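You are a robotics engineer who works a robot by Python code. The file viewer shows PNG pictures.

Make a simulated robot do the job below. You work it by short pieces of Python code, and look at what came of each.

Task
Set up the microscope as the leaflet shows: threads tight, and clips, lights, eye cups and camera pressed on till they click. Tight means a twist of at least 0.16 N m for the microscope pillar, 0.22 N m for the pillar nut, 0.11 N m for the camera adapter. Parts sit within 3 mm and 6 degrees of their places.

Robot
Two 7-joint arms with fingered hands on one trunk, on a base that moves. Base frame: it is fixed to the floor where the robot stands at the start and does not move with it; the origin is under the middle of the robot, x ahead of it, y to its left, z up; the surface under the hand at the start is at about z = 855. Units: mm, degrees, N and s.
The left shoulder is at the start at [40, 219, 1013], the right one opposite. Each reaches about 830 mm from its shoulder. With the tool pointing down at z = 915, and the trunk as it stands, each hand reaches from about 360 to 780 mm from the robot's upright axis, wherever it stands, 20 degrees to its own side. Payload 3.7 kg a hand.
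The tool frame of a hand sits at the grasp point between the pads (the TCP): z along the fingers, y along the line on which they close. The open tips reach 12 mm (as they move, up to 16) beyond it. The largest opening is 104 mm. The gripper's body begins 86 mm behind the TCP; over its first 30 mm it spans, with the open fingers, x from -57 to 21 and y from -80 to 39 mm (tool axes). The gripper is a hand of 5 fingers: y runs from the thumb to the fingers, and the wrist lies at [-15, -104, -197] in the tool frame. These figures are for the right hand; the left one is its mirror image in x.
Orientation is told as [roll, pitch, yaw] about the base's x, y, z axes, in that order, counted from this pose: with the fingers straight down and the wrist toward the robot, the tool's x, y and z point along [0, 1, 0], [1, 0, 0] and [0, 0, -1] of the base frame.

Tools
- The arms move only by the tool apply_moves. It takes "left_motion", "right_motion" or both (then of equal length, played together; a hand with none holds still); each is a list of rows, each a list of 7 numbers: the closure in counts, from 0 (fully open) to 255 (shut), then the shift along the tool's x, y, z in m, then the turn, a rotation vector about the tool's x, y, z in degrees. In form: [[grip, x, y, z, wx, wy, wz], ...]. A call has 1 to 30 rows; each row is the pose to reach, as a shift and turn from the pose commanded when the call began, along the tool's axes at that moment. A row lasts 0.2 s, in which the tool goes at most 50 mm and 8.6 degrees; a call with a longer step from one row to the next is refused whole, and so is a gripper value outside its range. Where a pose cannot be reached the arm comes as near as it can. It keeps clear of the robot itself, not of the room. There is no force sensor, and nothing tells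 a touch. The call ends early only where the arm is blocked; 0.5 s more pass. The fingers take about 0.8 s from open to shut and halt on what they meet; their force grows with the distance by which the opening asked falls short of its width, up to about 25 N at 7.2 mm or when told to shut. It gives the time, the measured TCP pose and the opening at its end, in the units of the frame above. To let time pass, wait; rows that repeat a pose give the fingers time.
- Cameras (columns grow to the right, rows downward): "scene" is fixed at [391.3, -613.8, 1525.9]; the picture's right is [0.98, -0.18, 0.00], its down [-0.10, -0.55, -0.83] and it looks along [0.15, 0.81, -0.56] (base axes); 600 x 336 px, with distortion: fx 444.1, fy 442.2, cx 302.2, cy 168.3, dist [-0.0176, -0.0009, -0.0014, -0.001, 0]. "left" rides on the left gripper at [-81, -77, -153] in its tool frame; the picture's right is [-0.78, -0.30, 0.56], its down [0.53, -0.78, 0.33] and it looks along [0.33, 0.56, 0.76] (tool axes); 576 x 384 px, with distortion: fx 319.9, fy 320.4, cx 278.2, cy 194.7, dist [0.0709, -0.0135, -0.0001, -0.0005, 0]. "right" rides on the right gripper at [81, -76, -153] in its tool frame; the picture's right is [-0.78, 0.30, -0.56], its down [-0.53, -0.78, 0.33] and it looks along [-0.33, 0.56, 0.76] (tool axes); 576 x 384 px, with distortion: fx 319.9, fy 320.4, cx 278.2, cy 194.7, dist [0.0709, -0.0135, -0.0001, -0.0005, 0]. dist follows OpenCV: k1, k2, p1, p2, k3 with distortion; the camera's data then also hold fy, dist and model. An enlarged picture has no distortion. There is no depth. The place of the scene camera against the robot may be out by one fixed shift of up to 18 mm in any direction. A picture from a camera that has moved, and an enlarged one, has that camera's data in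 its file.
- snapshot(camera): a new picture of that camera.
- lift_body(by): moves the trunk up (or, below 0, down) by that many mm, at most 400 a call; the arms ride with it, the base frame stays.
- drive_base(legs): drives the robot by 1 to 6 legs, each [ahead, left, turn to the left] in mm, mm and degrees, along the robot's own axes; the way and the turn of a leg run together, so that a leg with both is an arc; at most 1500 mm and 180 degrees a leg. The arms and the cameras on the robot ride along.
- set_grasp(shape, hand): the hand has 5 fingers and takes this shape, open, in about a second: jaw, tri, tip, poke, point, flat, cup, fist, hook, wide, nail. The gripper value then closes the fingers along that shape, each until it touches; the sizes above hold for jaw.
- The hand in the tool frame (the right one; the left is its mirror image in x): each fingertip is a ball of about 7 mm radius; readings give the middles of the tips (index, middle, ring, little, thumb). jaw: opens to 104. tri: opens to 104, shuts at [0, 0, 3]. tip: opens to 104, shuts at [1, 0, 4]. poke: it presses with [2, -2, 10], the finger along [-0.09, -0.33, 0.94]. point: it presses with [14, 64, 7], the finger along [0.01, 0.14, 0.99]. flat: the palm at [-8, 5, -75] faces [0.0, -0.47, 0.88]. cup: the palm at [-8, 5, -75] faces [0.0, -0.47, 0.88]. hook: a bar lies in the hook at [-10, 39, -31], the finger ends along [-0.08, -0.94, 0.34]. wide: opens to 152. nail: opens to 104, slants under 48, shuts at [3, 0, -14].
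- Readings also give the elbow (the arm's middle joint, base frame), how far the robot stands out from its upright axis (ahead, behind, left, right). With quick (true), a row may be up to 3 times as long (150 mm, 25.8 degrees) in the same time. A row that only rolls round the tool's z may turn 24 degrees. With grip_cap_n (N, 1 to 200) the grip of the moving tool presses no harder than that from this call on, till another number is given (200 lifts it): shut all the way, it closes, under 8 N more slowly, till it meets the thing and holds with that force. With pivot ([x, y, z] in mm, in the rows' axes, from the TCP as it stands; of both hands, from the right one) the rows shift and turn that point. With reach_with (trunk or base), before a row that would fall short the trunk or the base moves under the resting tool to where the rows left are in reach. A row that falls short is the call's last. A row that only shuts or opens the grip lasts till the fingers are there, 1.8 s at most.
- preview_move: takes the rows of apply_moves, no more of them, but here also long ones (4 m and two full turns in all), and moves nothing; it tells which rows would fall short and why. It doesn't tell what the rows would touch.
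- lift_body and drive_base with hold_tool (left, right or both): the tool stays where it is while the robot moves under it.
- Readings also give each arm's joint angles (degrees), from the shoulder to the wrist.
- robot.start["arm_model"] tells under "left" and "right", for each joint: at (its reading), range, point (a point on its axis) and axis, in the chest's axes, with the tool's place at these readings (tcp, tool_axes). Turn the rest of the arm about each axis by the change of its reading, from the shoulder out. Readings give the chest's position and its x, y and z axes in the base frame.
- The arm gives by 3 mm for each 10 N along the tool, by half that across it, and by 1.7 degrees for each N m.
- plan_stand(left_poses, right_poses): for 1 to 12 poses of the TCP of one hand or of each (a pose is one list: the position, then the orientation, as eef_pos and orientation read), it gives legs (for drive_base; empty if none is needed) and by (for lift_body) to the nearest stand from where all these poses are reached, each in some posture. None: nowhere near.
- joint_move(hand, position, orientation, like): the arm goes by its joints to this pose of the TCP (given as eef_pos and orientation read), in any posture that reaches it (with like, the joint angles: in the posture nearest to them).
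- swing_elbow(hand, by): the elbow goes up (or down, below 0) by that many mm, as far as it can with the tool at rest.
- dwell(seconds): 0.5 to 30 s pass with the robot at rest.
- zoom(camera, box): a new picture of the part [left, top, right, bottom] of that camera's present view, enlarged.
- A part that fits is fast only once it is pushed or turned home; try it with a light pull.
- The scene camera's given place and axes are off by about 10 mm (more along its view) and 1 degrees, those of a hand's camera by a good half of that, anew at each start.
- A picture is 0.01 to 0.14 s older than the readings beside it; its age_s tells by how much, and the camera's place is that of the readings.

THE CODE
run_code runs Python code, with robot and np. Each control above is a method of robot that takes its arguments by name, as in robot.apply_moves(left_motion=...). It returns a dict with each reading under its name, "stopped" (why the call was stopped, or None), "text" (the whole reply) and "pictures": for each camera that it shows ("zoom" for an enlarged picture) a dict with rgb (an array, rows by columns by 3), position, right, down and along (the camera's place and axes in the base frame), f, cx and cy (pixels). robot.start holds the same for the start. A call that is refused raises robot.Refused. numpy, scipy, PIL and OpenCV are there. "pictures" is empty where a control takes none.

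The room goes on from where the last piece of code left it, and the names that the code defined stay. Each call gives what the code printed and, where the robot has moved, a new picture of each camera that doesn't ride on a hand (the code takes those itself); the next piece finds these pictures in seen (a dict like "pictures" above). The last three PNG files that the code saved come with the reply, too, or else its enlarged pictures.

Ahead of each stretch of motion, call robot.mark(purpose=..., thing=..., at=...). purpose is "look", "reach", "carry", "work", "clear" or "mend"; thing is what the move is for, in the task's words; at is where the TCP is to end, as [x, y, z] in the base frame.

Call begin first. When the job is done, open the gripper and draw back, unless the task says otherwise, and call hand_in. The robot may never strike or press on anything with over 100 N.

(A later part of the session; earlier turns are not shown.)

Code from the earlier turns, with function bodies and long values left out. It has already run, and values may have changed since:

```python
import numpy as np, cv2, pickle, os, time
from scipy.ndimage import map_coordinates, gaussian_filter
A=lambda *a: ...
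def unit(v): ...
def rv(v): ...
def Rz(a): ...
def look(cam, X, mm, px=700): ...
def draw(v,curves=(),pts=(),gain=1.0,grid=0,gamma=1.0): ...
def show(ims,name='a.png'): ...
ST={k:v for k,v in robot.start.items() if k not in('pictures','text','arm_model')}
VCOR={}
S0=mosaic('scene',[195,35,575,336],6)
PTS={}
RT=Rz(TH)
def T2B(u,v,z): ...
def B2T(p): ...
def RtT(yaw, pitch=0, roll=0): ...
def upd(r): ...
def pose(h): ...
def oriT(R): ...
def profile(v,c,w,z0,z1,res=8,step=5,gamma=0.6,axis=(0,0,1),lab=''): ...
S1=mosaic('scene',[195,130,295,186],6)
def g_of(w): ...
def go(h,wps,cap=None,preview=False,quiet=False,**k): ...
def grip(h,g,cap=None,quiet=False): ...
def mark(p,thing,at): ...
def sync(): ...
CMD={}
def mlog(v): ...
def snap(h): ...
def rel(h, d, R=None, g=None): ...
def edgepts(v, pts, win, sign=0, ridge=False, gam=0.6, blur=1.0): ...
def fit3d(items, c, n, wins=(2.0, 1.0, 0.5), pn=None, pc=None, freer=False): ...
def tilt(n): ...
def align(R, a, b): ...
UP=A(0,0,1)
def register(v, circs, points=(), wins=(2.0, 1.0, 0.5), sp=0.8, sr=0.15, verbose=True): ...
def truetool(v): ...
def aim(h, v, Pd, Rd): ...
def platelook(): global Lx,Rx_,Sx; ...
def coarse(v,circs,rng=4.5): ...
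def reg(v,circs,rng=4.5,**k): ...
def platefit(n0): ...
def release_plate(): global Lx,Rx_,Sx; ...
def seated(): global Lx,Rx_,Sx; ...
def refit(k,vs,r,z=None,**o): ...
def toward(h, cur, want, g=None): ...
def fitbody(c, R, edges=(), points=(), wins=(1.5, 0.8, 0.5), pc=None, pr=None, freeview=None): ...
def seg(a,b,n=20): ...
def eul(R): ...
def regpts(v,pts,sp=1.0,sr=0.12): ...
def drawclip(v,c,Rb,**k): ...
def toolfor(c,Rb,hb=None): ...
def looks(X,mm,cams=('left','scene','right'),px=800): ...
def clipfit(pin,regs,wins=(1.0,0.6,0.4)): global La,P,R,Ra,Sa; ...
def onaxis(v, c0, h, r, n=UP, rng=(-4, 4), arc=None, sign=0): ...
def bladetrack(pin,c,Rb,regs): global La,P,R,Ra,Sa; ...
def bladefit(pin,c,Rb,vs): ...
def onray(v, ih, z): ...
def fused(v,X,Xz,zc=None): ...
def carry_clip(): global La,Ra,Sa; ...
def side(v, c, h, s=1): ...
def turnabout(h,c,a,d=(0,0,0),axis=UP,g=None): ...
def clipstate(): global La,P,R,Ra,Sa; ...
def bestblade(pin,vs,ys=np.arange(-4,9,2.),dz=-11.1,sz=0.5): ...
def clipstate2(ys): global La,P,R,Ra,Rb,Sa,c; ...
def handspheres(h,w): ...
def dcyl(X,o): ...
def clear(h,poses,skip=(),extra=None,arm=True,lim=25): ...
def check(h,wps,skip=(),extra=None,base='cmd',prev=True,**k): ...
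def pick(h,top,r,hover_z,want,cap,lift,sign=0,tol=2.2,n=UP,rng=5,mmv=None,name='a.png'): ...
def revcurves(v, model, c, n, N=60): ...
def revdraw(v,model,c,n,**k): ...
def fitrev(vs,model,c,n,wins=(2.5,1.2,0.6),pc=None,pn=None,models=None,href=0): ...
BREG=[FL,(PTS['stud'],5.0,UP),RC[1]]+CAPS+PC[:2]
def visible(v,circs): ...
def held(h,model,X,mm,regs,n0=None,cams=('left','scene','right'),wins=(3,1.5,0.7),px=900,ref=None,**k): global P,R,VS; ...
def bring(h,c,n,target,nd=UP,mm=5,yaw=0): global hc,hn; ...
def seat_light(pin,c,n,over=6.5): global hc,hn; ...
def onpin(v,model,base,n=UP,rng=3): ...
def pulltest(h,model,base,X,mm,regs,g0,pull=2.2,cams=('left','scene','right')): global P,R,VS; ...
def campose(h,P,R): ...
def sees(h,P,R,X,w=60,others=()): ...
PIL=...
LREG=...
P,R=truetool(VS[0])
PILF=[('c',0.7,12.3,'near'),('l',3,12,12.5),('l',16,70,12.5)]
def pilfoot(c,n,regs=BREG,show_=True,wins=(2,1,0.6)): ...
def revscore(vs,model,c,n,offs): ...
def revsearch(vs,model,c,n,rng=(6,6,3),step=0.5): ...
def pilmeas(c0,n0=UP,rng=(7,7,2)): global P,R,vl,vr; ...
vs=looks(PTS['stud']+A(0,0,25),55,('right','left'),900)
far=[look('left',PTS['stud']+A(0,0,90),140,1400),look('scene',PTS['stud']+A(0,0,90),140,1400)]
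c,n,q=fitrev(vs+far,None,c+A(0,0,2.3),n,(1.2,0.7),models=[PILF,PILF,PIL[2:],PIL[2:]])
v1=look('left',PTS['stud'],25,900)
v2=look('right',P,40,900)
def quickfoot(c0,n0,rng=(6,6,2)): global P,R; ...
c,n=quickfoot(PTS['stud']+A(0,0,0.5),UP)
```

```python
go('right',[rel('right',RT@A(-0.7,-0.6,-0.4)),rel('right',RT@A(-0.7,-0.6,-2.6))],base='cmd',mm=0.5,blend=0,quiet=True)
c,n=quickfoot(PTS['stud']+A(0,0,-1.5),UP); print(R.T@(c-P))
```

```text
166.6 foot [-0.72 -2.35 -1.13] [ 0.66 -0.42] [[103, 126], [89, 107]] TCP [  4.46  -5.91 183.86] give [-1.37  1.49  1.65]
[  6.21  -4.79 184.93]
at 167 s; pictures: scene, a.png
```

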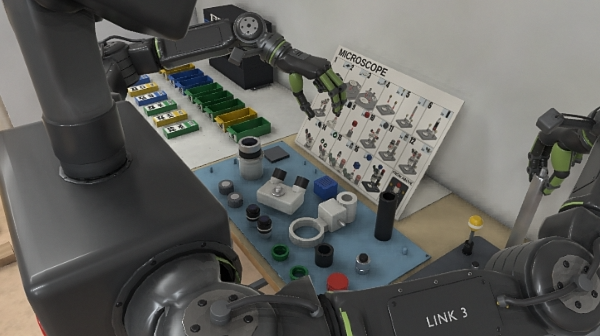

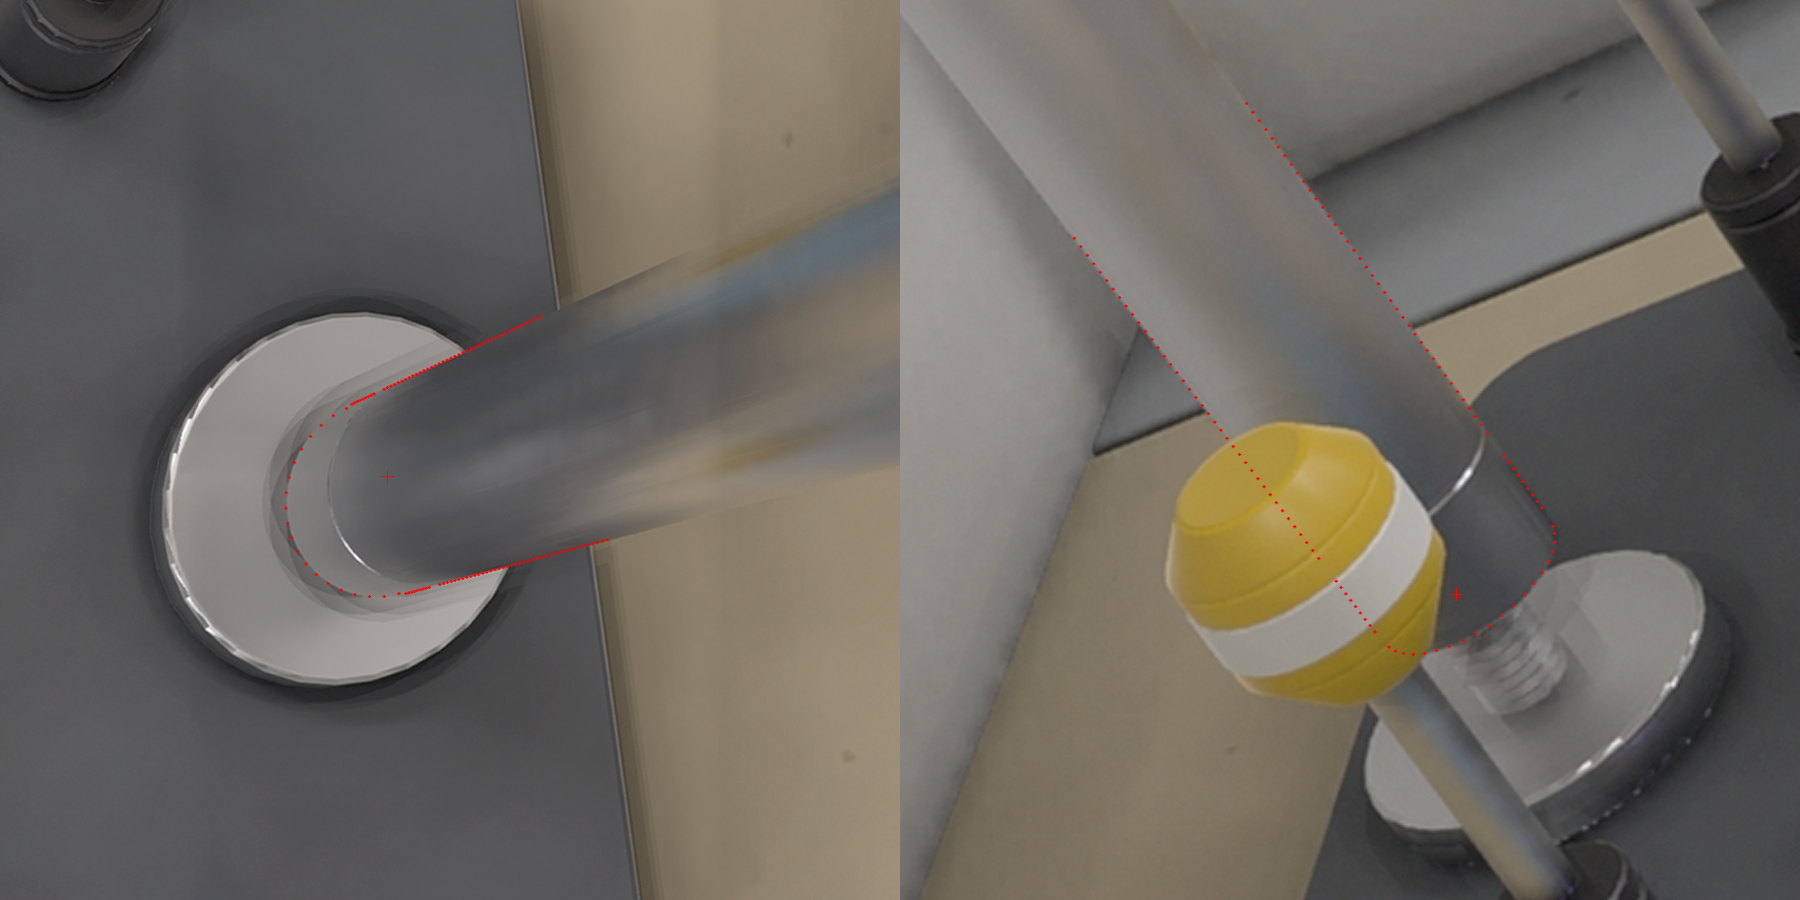

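```python
mark('work','microscope pillar',P+RT@A(-3,-10,0))
e=c-PTS['stud']; e[2]=0; e=unit(e); ax=np.cross(UP,e)
Pc,Rc=CMD['right']; Q=rv(ax*4.0)
w1=(Pc+(Q@(P-c)+c-P)+A(0,0,0.2),Q@Rc)
Q2=rv(ax*5.8); w2=(w1[0]-e*0.5,Q2@Rc)
print(B2T(e),B2T(w1[0]-Pc))
go('right',[w1,w2],base='cmd',mm=3,deg=0.7,blend=0,quiet=True)
c,n=quickfoot(PTS['stud']+A(0,0,-1.5),Q@n,rng=(5,5,2.5)); print(R.T@(c-P))
```

```text
[-0.29 -0.96  0.  ] [ -3.77 -12.34  -0.38]
168.9 foot [-0.75 -2.72 -0.82] [-0.36 -4.43] [[98, 121], [77, 88]] TCP [  0.67 -18.81 182.59] give [-1.53  0.45  0.75]
[  3.51  -9.41 183.84]
at 169 s; pictures: scene, a.png
```

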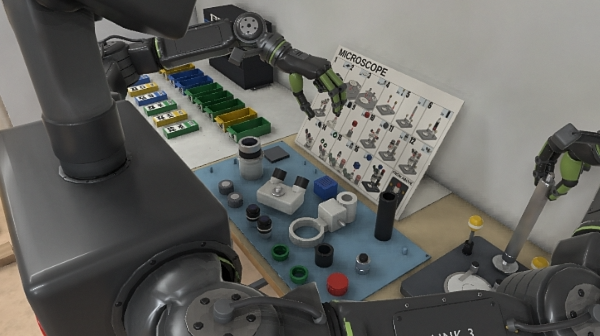

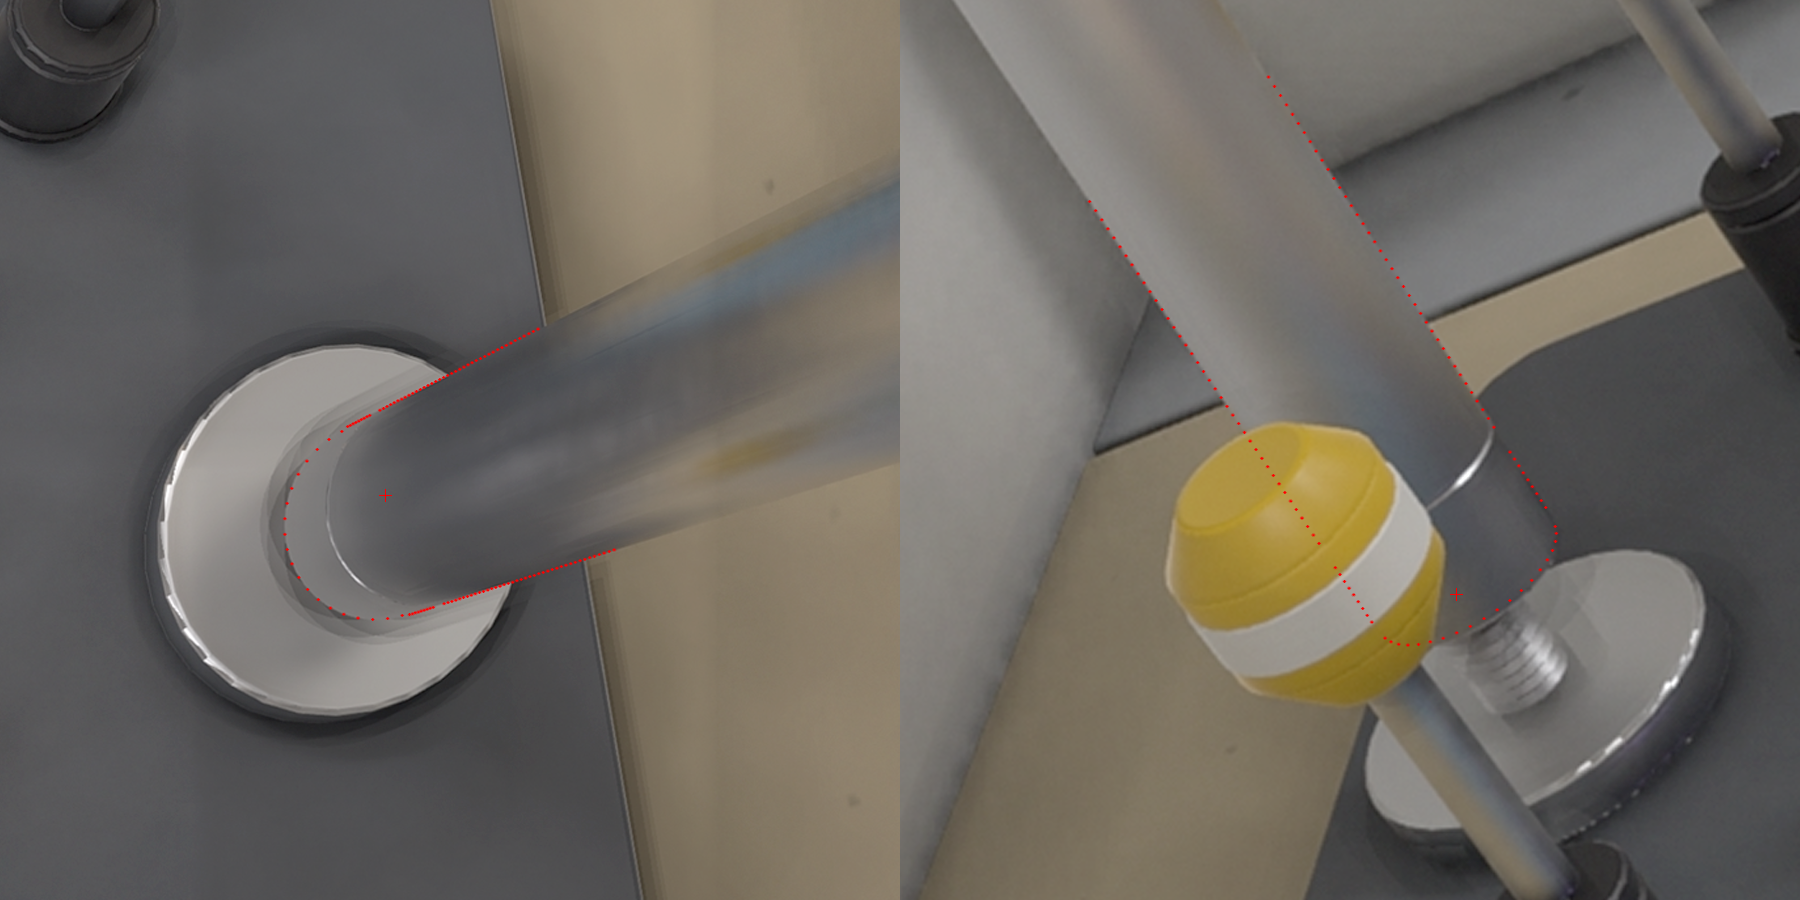

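```python
vs_=look('scene',PTS['stud']+A(0,0,15),40,900); show([revdraw(vs_,PILF,c,n,pts=[PTS['stud']],gamma=0.7)],'b.png')
Pc,Rc=CMD['right']
go('right',[(Pc+A(0,0,0.25),rv(ax*2.6)@Rc)],base='cmd',mm=3,deg=0.6,blend=0,quiet=True)
c,n=quickfoot(PTS['stud']+A(0,0,-1.5),n,rng=(5,5,2.5)); print(R.T@(c-P))
```

```text
170.3 foot [-0.14  0.17 -0.07] [-0.86 -5.22] [[118, 123], [77, 92]] TCP [ -0.08 -18.8  182.08] give [-2.28  0.46 -0.  ]
[  1.49 -13.87 182.6 ]
at 170 s; pictures: scene, b.png, a.png
```

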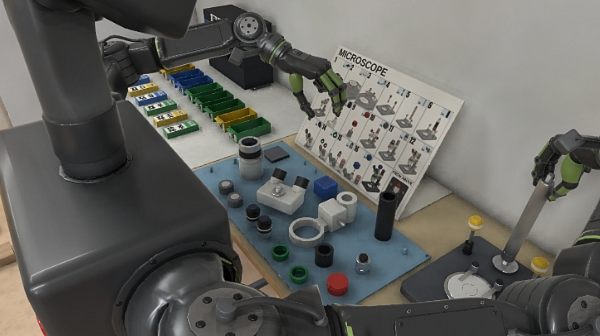

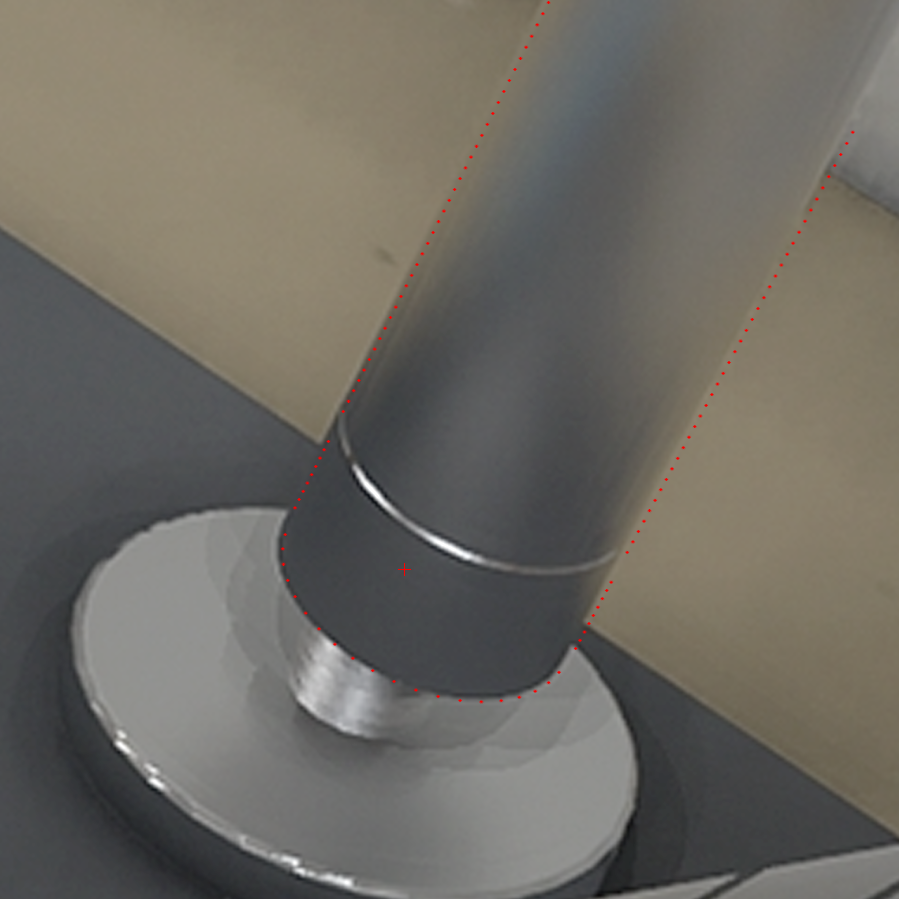

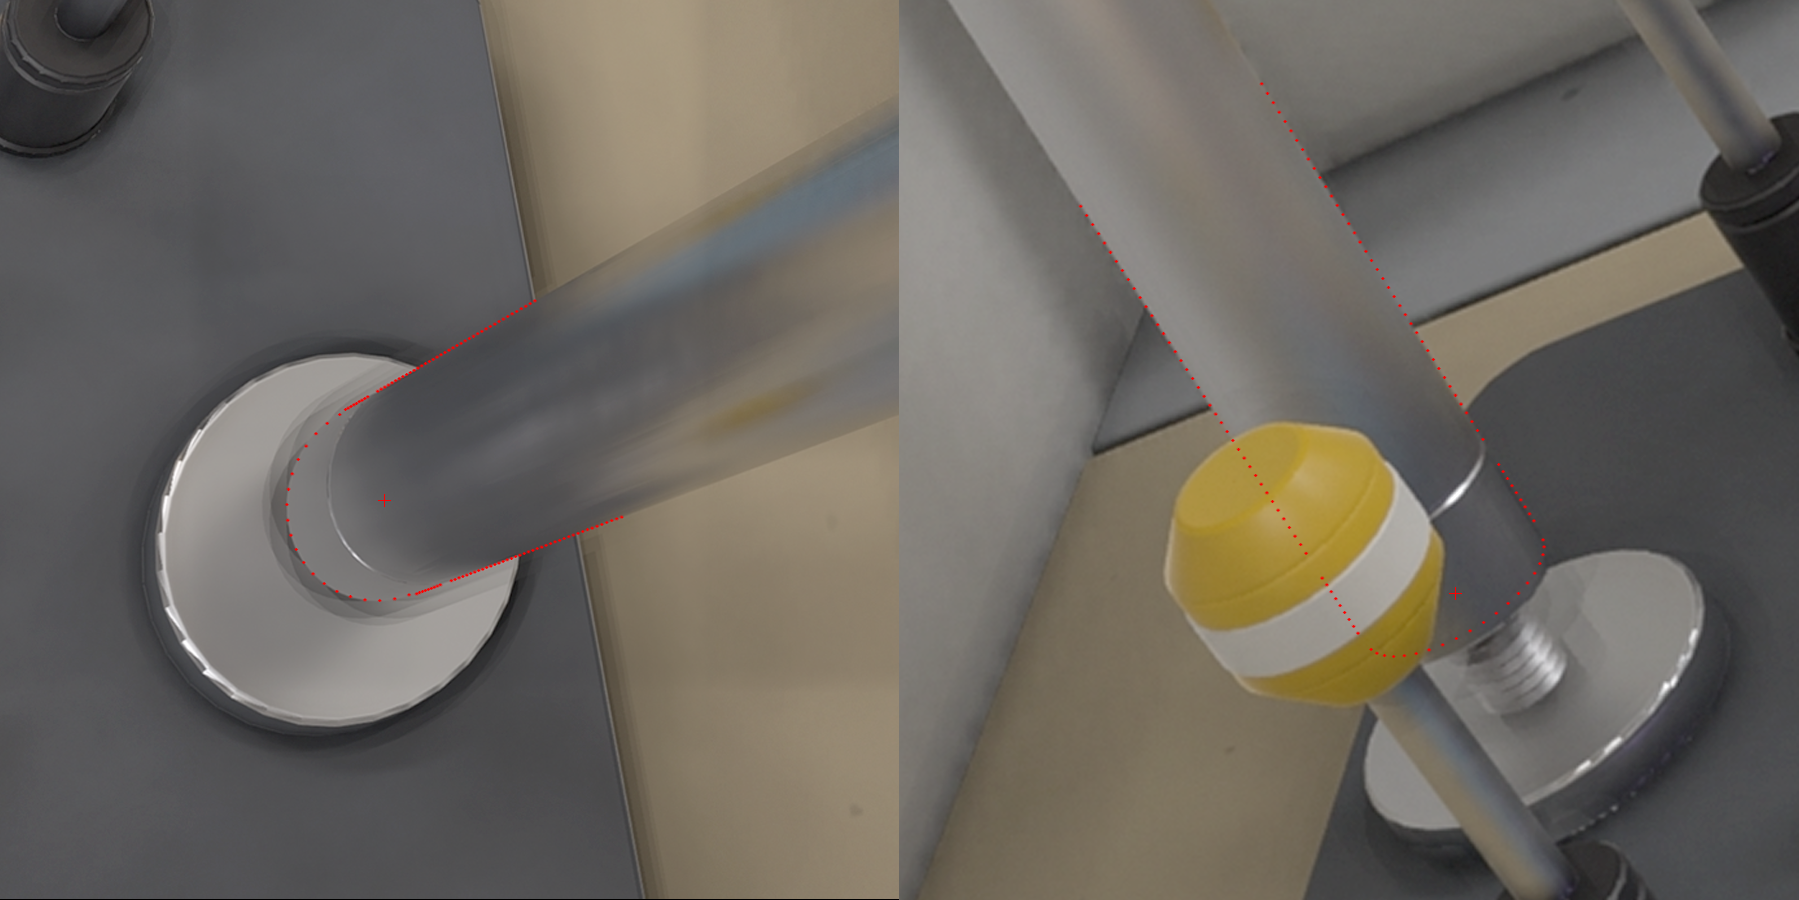

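```python
Pc,Rc=CMD['right']
gp=A(4,1,1.5)   # grip point of the pillar in the hand
Rup=align(R,A(3.0,-3.5,183.5),-UP)      # tool attitude in which the freely held pillar is upright
Rup=rv(ax*1.0)@Rup
Pd=PTS['stud']+A(0,0,-1.5-3.5+183.3)-Rup@gp
w2=(Pc+(Pd-P),Rup@R.T@Rc); print(B2T(w2[0]-Pc),oriT(w2[1]))
go('right',[(Pc+A(0,0,-2.0),Rc),w2],base='cmd',mm=2.0,deg=1.2,blend=0,quiet=True)
c,n=quickfoot(PTS['stud']+A(0,0,-4),UP,rng=(3,3,4)); print(R.T@(c-P))
```

```text
[ 2.74 15.66 -2.27] [-0.91 -2.26 55.11]
172.7 foot [ 0.02 -1.08 -5.28] [0.04 0.07] [[95, 121], [93, 103]] TCP [  3.33  -3.62 180.37] give [-1.62 -0.01  0.56]
[  6.65  -7.64 185.42]
at 173 s; pictures: scene, a.png
```

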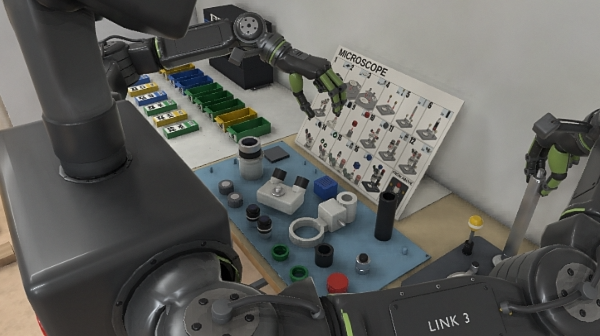

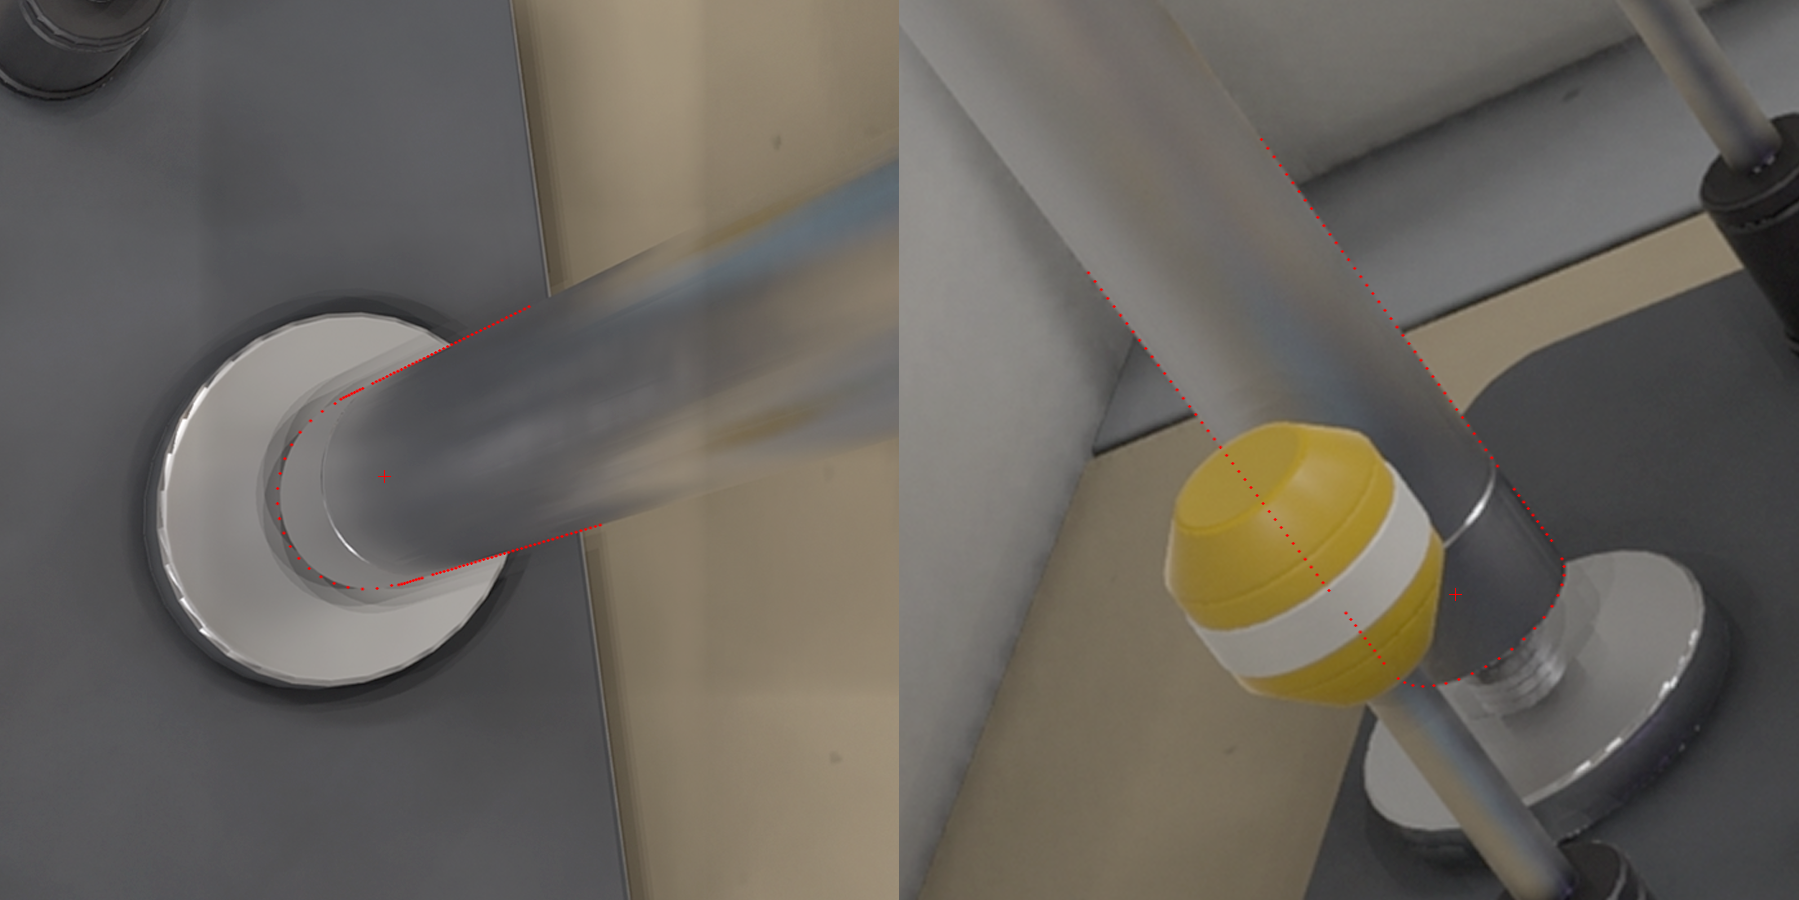

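```python
go('right',[(CMD['right'][0]+A(0,0,-7),rv(-ax*1.0)@CMD['right'][1])],base='cmd',mm=2.0,blend=0,quiet=True)
c,n=quickfoot(PTS['stud']+A(0,0,-9),UP,rng=(2,2,5)); print(R.T@(c-P))
```

```text
173.8 foot [ -0.1   -0.29 -10.1 ] [ 0.04 -0.01] [[103, 125], [80, 97]] TCP [  3.36  -2.79 175.15] give [-1.59  0.81  2.34]
[  8.26  -4.51 185.06]
at 174 s; pictures: scene, a.png
```

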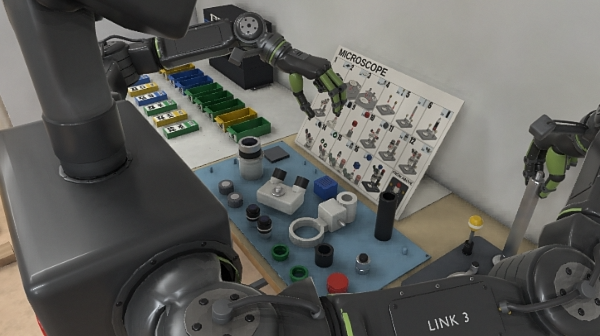

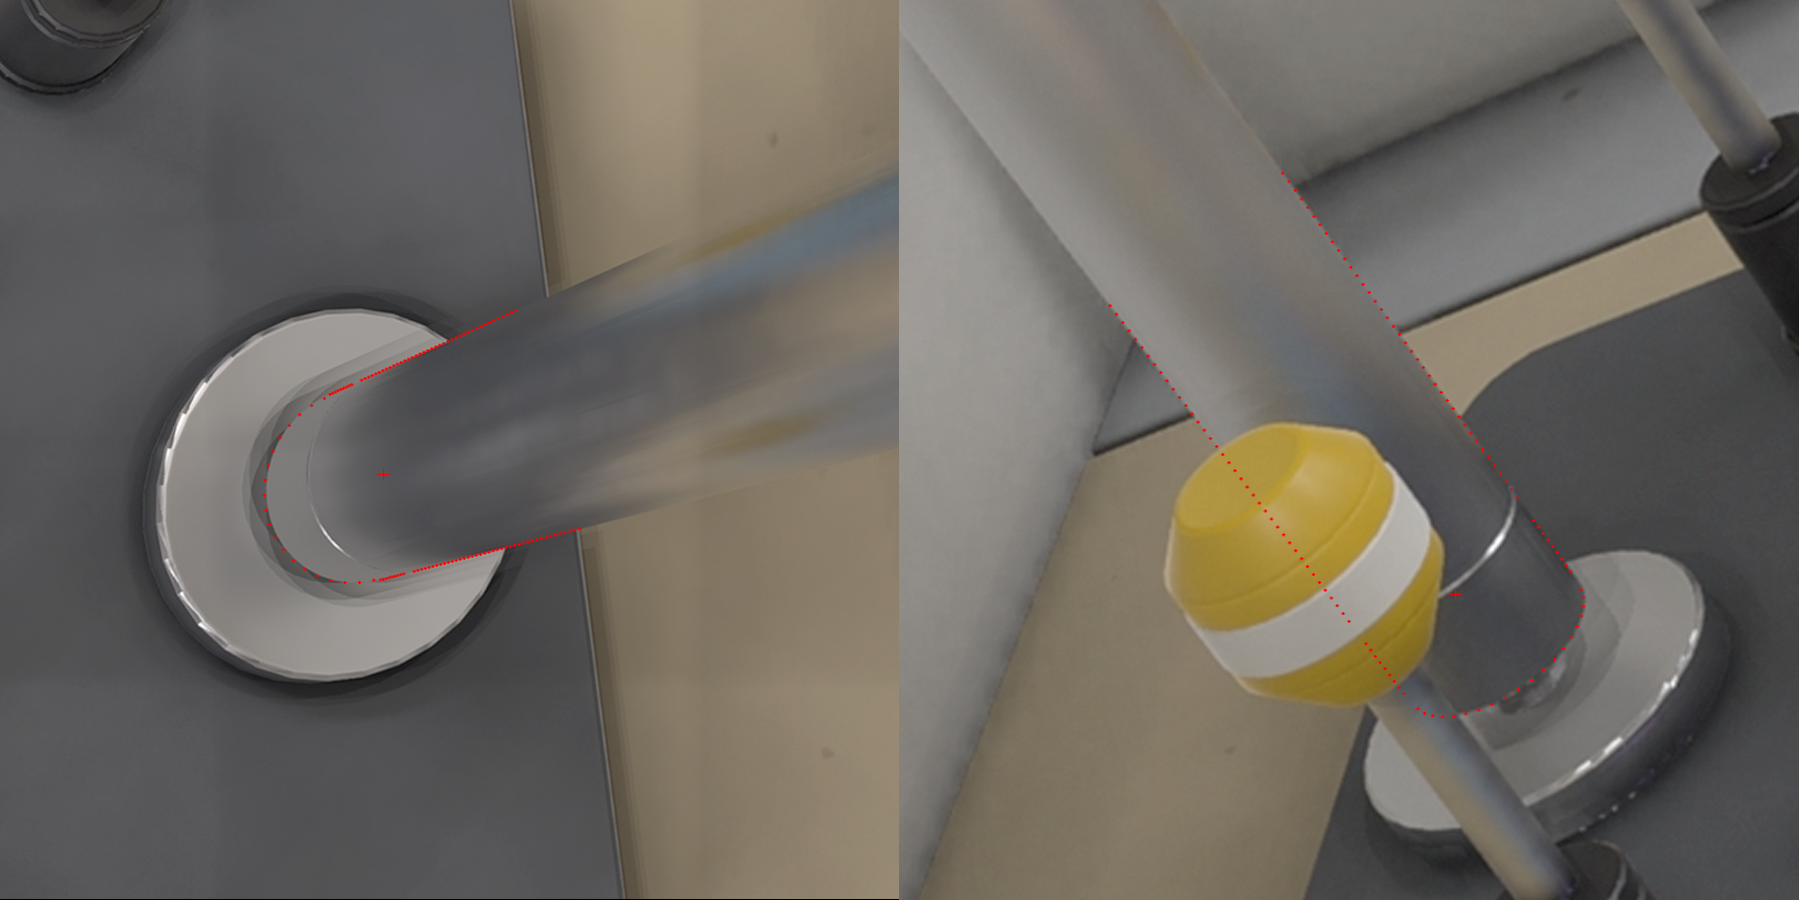

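```python
AX=PTS['stud']+RT@A(-0.1,-0.3,0)
def arcw(h,c,a,dz=0,d=(0,0,0),Pt=None,n=None):
    Pc,Rc=CMD[h]; Pt=P if Pt is None else Pt; n=n or max(2,int(abs(a)/10)); out=[]
    for t in np.linspace(0,1,n+1)[1:]:
        Q=Rz(a*t); out.append((Pc+(Q@(Pt-c)+c-Pt)+(A(0,0,dz)+A(d))*t,Q@Rc))
    return out
def pilstate(z0=-11,rng=(2,2,3)):
    global P,R
    vl=look('left',T2B(735,-442,900),120,1300); reg(vl,BREG[:1]+BREG[2:]+LREG,verbose=False)
    vr=look('right',T2B(770,-442,900),120,1300); mlog(vr); reg(vr,visible(vr,BREG[:1]+BREG[2:]+LREG),verbose=False); P,R=truetool(vr)
    vs=[look('left',PTS['stud']+A(0,0,15),45,900)]; far=[look('left',PTS['stud']+A(0,0,90),130,1400),look('scene',PTS['stud']+A(0,0,90),130,1400),look('right',PTS['stud']+A(0,0,100),70,1200)]
    c=revsearch(vs,PILF,AX+A(0,0,z0),UP,(0,0,rng[2]),0.2)
    c,n,q=fitrev(vs+far,None,c,UP,(2,1,0.6),models=[PILF,PIL[2:],PIL[1:],PIL[1:]],pc=(0.2,0.2,5))
    print(ST['t'],'foot',B2T(c-PTS['stud']),tilt(n),q,'\n  TCP',B2T(P-AX),oriT(R),'give',B2T(P-CMD['right'][0]),'read give',B2T(pose('right')[0]-CMD['right'][0]),'in hand',R.T@(c+n*184-P),'\n  ',ST['right_fingertips'],VCOR[vl.key])
    show([revdraw(vs[0],PILF,c,n,gamma=0.7),cv2.resize(revdraw(far[2],PIL,c,n,gamma=0.7),(900,900),interpolation=cv2.INTER_AREA)],'a.png')
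    return c,n
mark('work','microscope pillar',P)
go('right',arcw('right',AX,-55,-0.2),base='cmd',deg=8,blend=0)
c,n=pilstate()
```

```text
right T [ 781.1 -445.5 1070.3] [-1.4  -1.4  -0.05] w 14.4 q [ 83.  27. -63.  73.  50. -81.  39.] elb [ 448. -631. 1172.] t 176.1
   off from aim (table axes) [-2.04  1.78  2.37] [-0.18 -0.09 -0.17]
176.1 foot [  0.38   0.21 -10.05] [-0.03  0.03] [[24, 76], [101, 250], [174, 217], [262, 312]] 
  TCP [  0.75  -2.83 175.31] [-1.43 -1.39 -0.03] give [-0.78  2.25  2.7 ] read give [-2.04  1.78  2.37] in hand [ 3.48 -0.39  1.26] 
   [[9.1, 16.5, 3.9], [-9.3, 8.8, 3.4], [-25.1, -3.7, -65.6], [-37.0, -6.6, -70.5], [-2.8, -15.8, 3.0]] [ 0.2  -0.63  2.07 -0.02  0.09 -0.06]
at 176 s; pictures: scene, a.png
```

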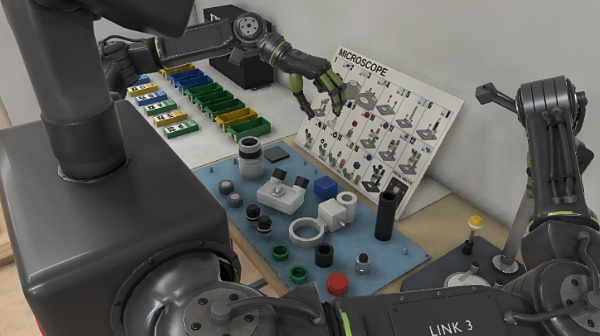

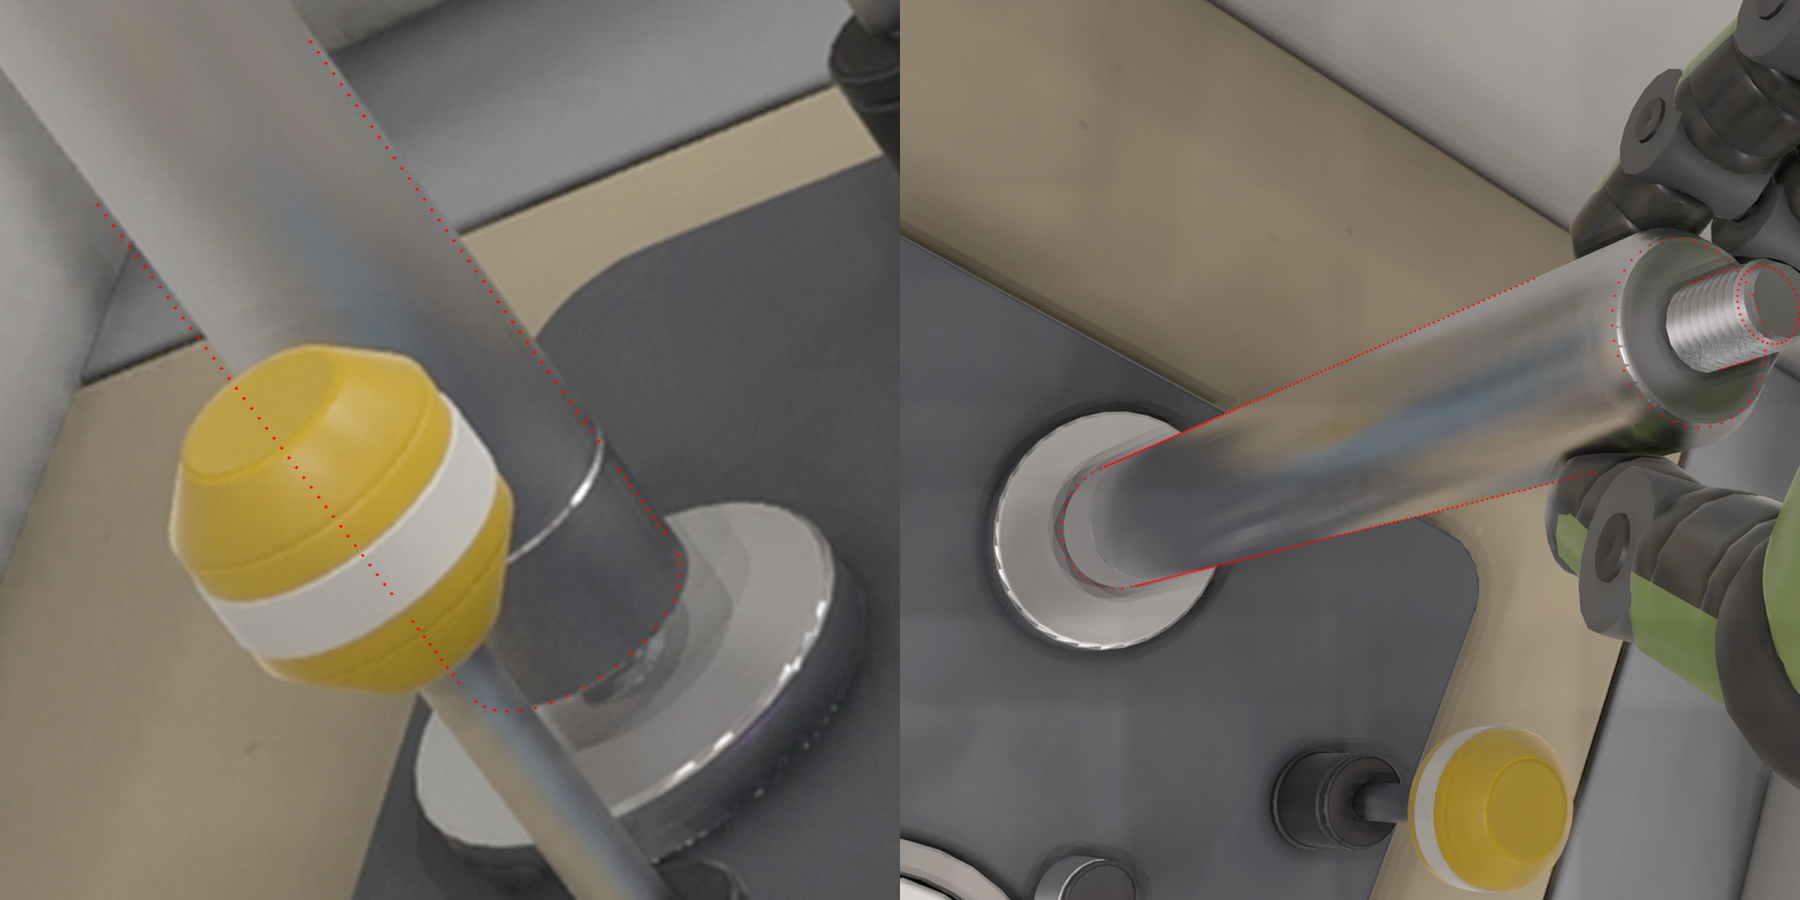

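```python
def groove(v,cax,r,z0,z1,th=(-10,35)):
    w=v.pose()[0]-cax; w[2]=0; w=unit(w); zs=np.arange(z0,z1,0.05); g=cv2.GaussianBlur(v.img.mean(-1).astype('f4'),(0,0),1.0); out=0
    for a in np.linspace(th[0],th[1],15):
        d=Rz(a)@w; u=v.proj(np.c_[0*zs+cax[0]+r*d[0],0*zs+cax[1]+r*d[1],zs]).astype('f4'); out=out+cv2.remap(g,u[None,:,0],u[None,:,1],1)[0]/15
    return zs,out
def pilh():
    res=[]
    for cam,th in(('left',(15,50)),('scene',(-40,10))):
        v=look(cam,PTS['stud']+A(0,0,5),35,900); zs,p=groove(v,AX,12.4,892,910,th); p=p-gaussian_filter(p,25); res.append((cam,round(zs[p.argmax()],2),round(float(p.max()),1)))
    print('  groove',res)
pilh()
go('right',arcw('right',AX,-60,-0.3),base='cmd',deg=8,blend=0)
c,n=pilstate(); pilh()
```

```text
groove [('left', np.float64(902.95), 72.2), ('scene', np.float64(903.75), 72.7)]
right T [ 776.41 -445.87 1070.6 ] [ -1.6   -1.2  -59.65] w 13.7 q [  88.    7.  -68.   48.   34. -108.   86.] elb [ 481. -521. 1195.] t 178.1
   off from aim (table axes) [-3.9   0.66  2.97] [-0.1   0.38  0.22]
178.1 foot [ 0.07 -0.5  -9.95] [0.04 0.28] [[66, 88], [160, 193], [63, 114], [279, 323]] 
  TCP [ -2.27  -2.32 173.96] [ -1.66  -1.41 -59.33] give [-0.97  1.99  1.65] read give [-3.9   0.66  2.97] in hand [ 3.75 -1.28 -0.23] 
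   [[10.1, 14.0, 2.6], [-9.7, 9.1, 4.1], [-25.1, -3.7, -65.6], [-37.0, -6.6, -70.5], [-1.6, -16.3, 1.5]] [-0.06 -0.88  2.16 -0.04  0.12 -0.07]
  groove [('left', np.float64(902.65), 80.0), ('scene', np.float64(908.4), 1.3)]
at 178 s; pictures: scene, a.png
```

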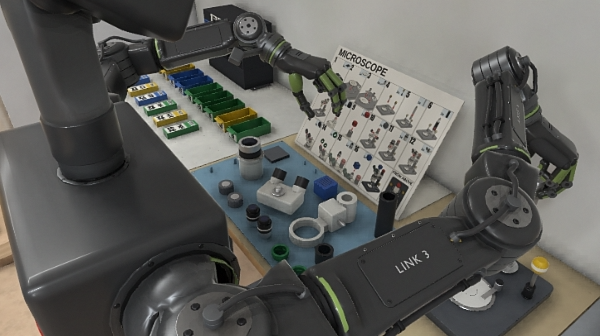

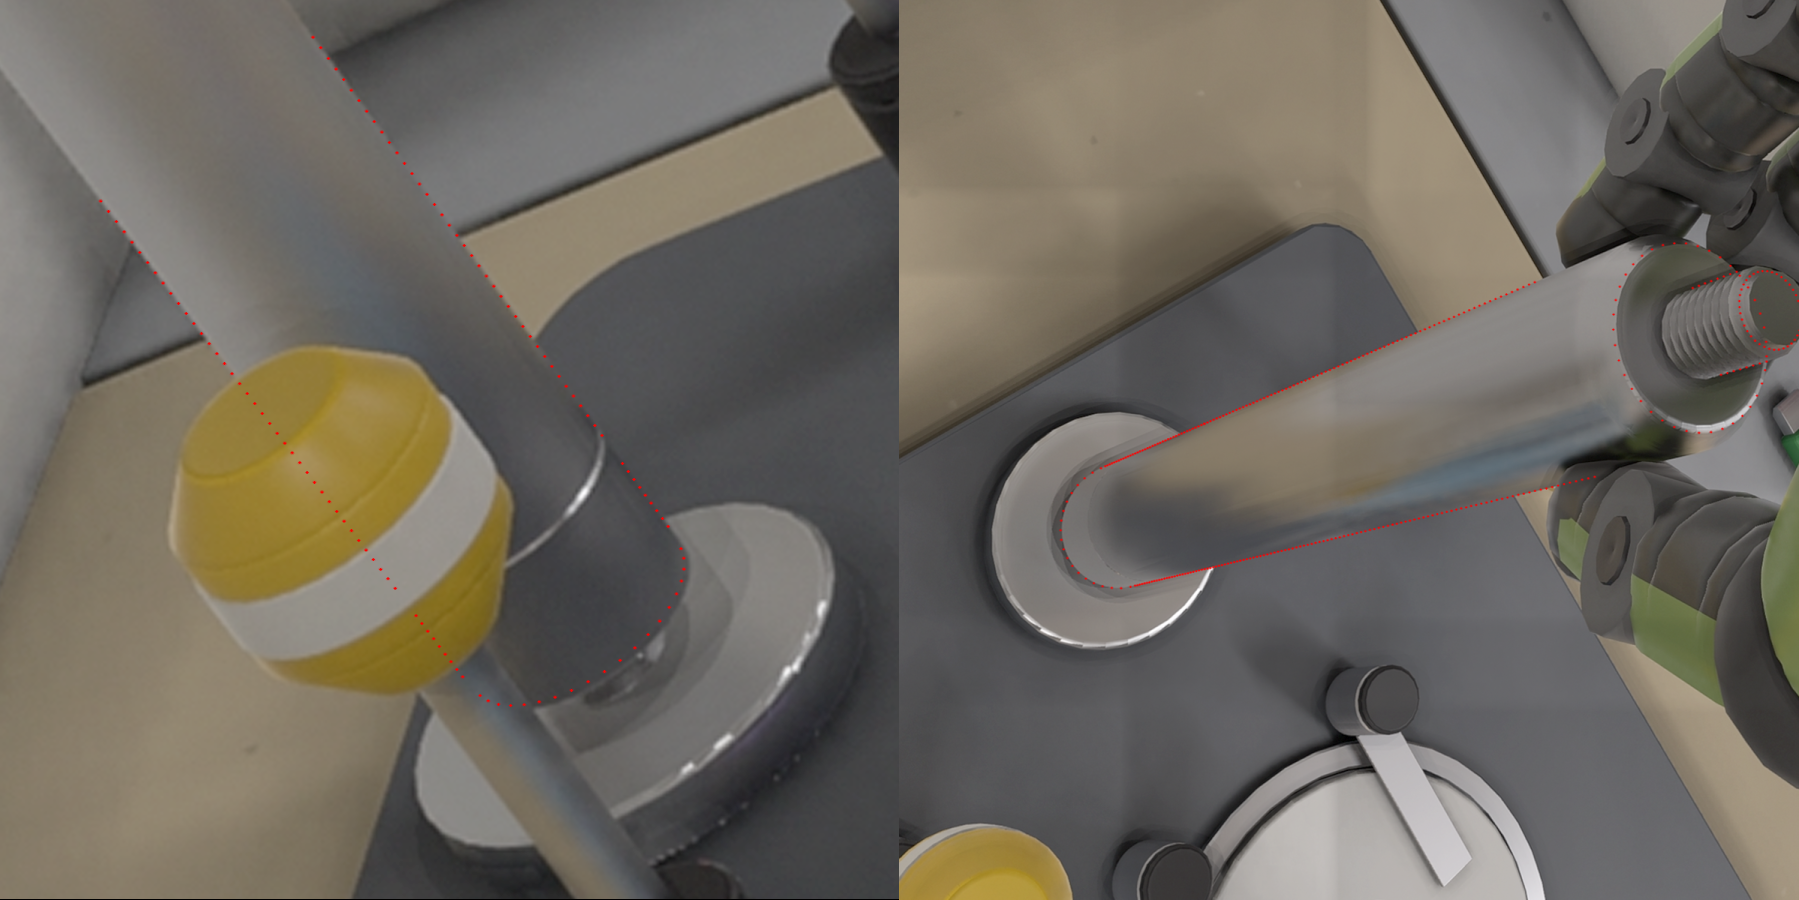

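```python
grip('right',g_of(36),quiet=True)
c,n=pilstate(); pilh()
```

```text
179.6 foot [  0.02  -0.32 -10.57] [0.15 0.  ] [[85, 95], [164, 195], [49, 103], [293, 342]] 
  TCP [  0.25  -2.99 171.47] [ -1.62  -1.06 -59.69] give [ 1.54  1.32 -0.84] read give [-2.4   1.51 -0.03] in hand [ 1.76 -2.36 -2.06] 
   [[8.6, 25.6, 4.1], [-10.0, 25.9, 3.8], [-24.7, -6.5, -56.6], [-36.5, -7.9, -63.7], [0.4, -26.1, 2.2]] [-0.13 -0.76  1.88 -0.03  0.12 -0.08]
  groove [('left', np.float64(902.65), 77.8), ('scene', np.float64(892.0), 1.0)]
at 180 s; pictures: scene, a.png
```

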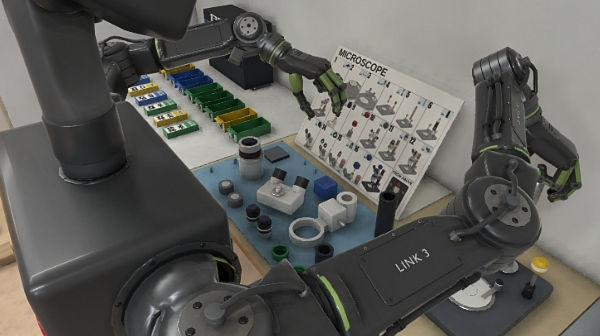

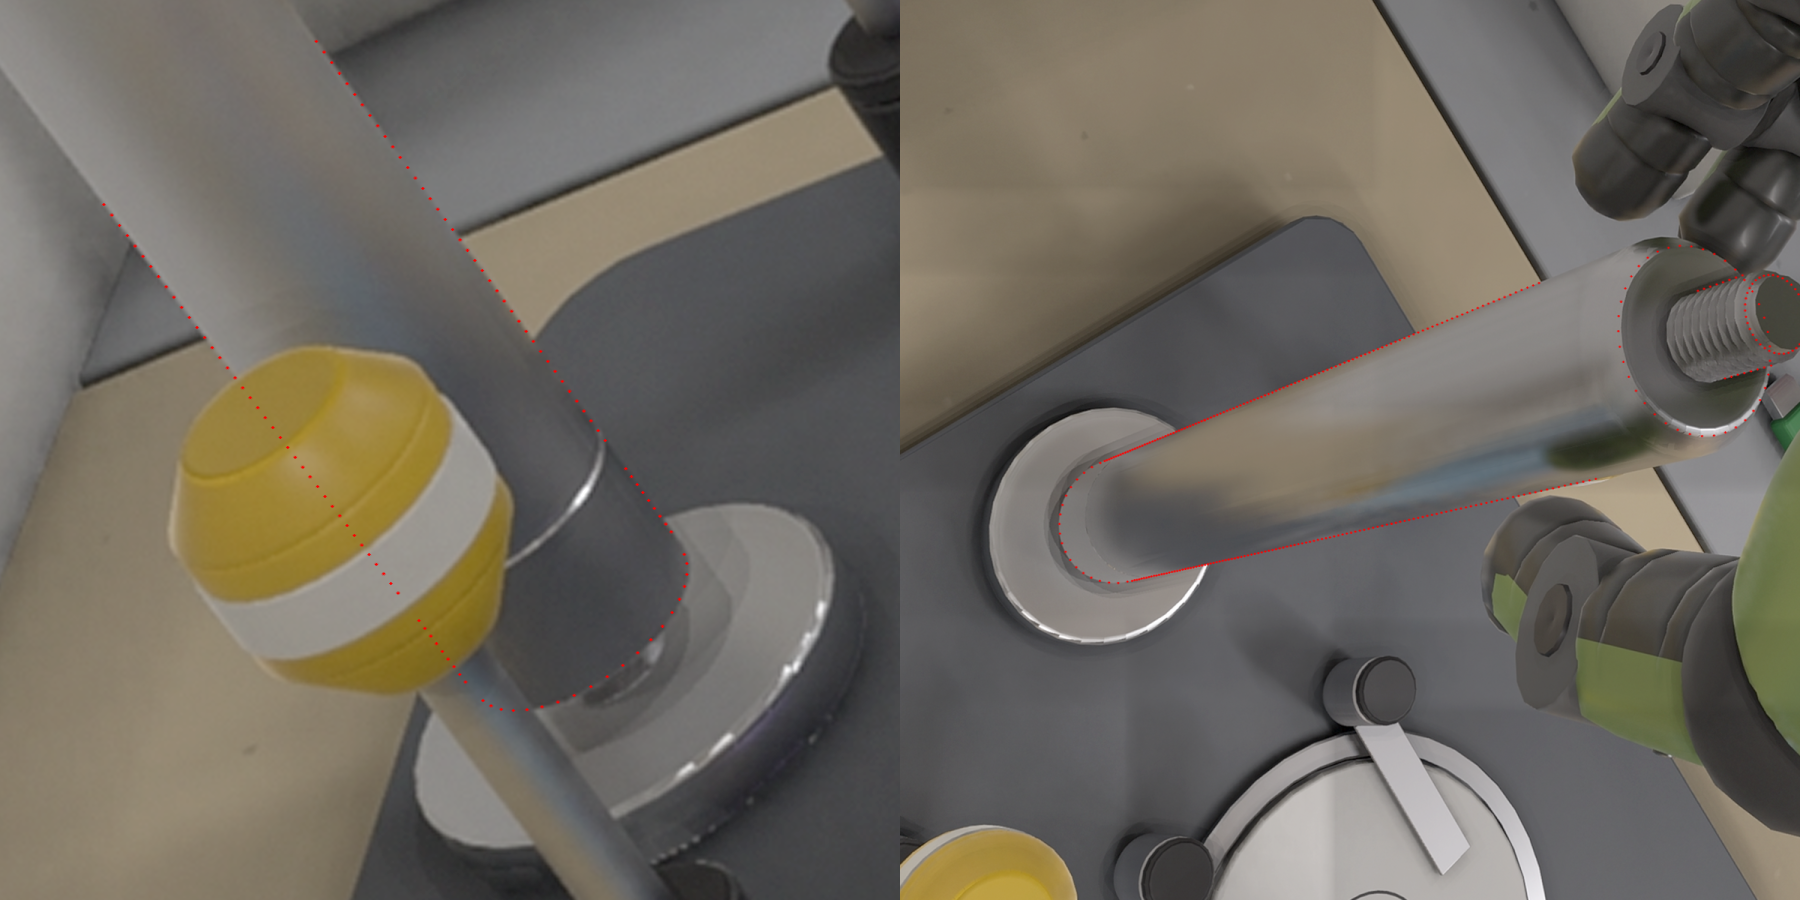

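```python
ZS=AX[2]+171.0
Pz=A(AX[0],AX[1],ZS)
go('right',[(Pz+RT@A(-0.5,-1.5,0),RtT(-30),g_of(40)),(Pz+RT@A(0.8,-1.2,0),RtT(15)),(Pz+RT@A(1.6,-0.5,0),RtT(60))],base='cmd',deg=8.4,blend=0)
c,n=pilstate()
```

```text
right T [ 781.52 -442.94 1065.9 ] [ 0.   -0.2  59.95] w 40.3 q [ 84.  21. -52.  42.  84. -82. -43.] elb [ 463. -596. 1179.] t 183.7
   off from aim (table axes) [-1.69 -0.23 -0.42] [ 0.17 -0.1  -0.05]
183.7 foot [ -0.12  -0.45 -10.35] [0.02 0.21] [[71, 94], [193, 253], [216, 291], [114, 197]] 
  TCP [ -1.1   -1.07 171.39] [ 0.03 -0.27 59.87] give [-2.7  -0.57  0.39] read give [-1.69 -0.23 -0.42] in hand [-0.17  1.95 -2.25] 
   [[9.4, 27.2, 4.2], [-10.1, 26.9, 4.8], [-25.0, -6.4, -55.2], [-35.9, -7.9, -62.1], [0.4, -27.2, 1.7]] [ 0.19 -0.92  2.21 -0.02  0.1  -0.05]
at 184 s; pictures: scene, a.png
```

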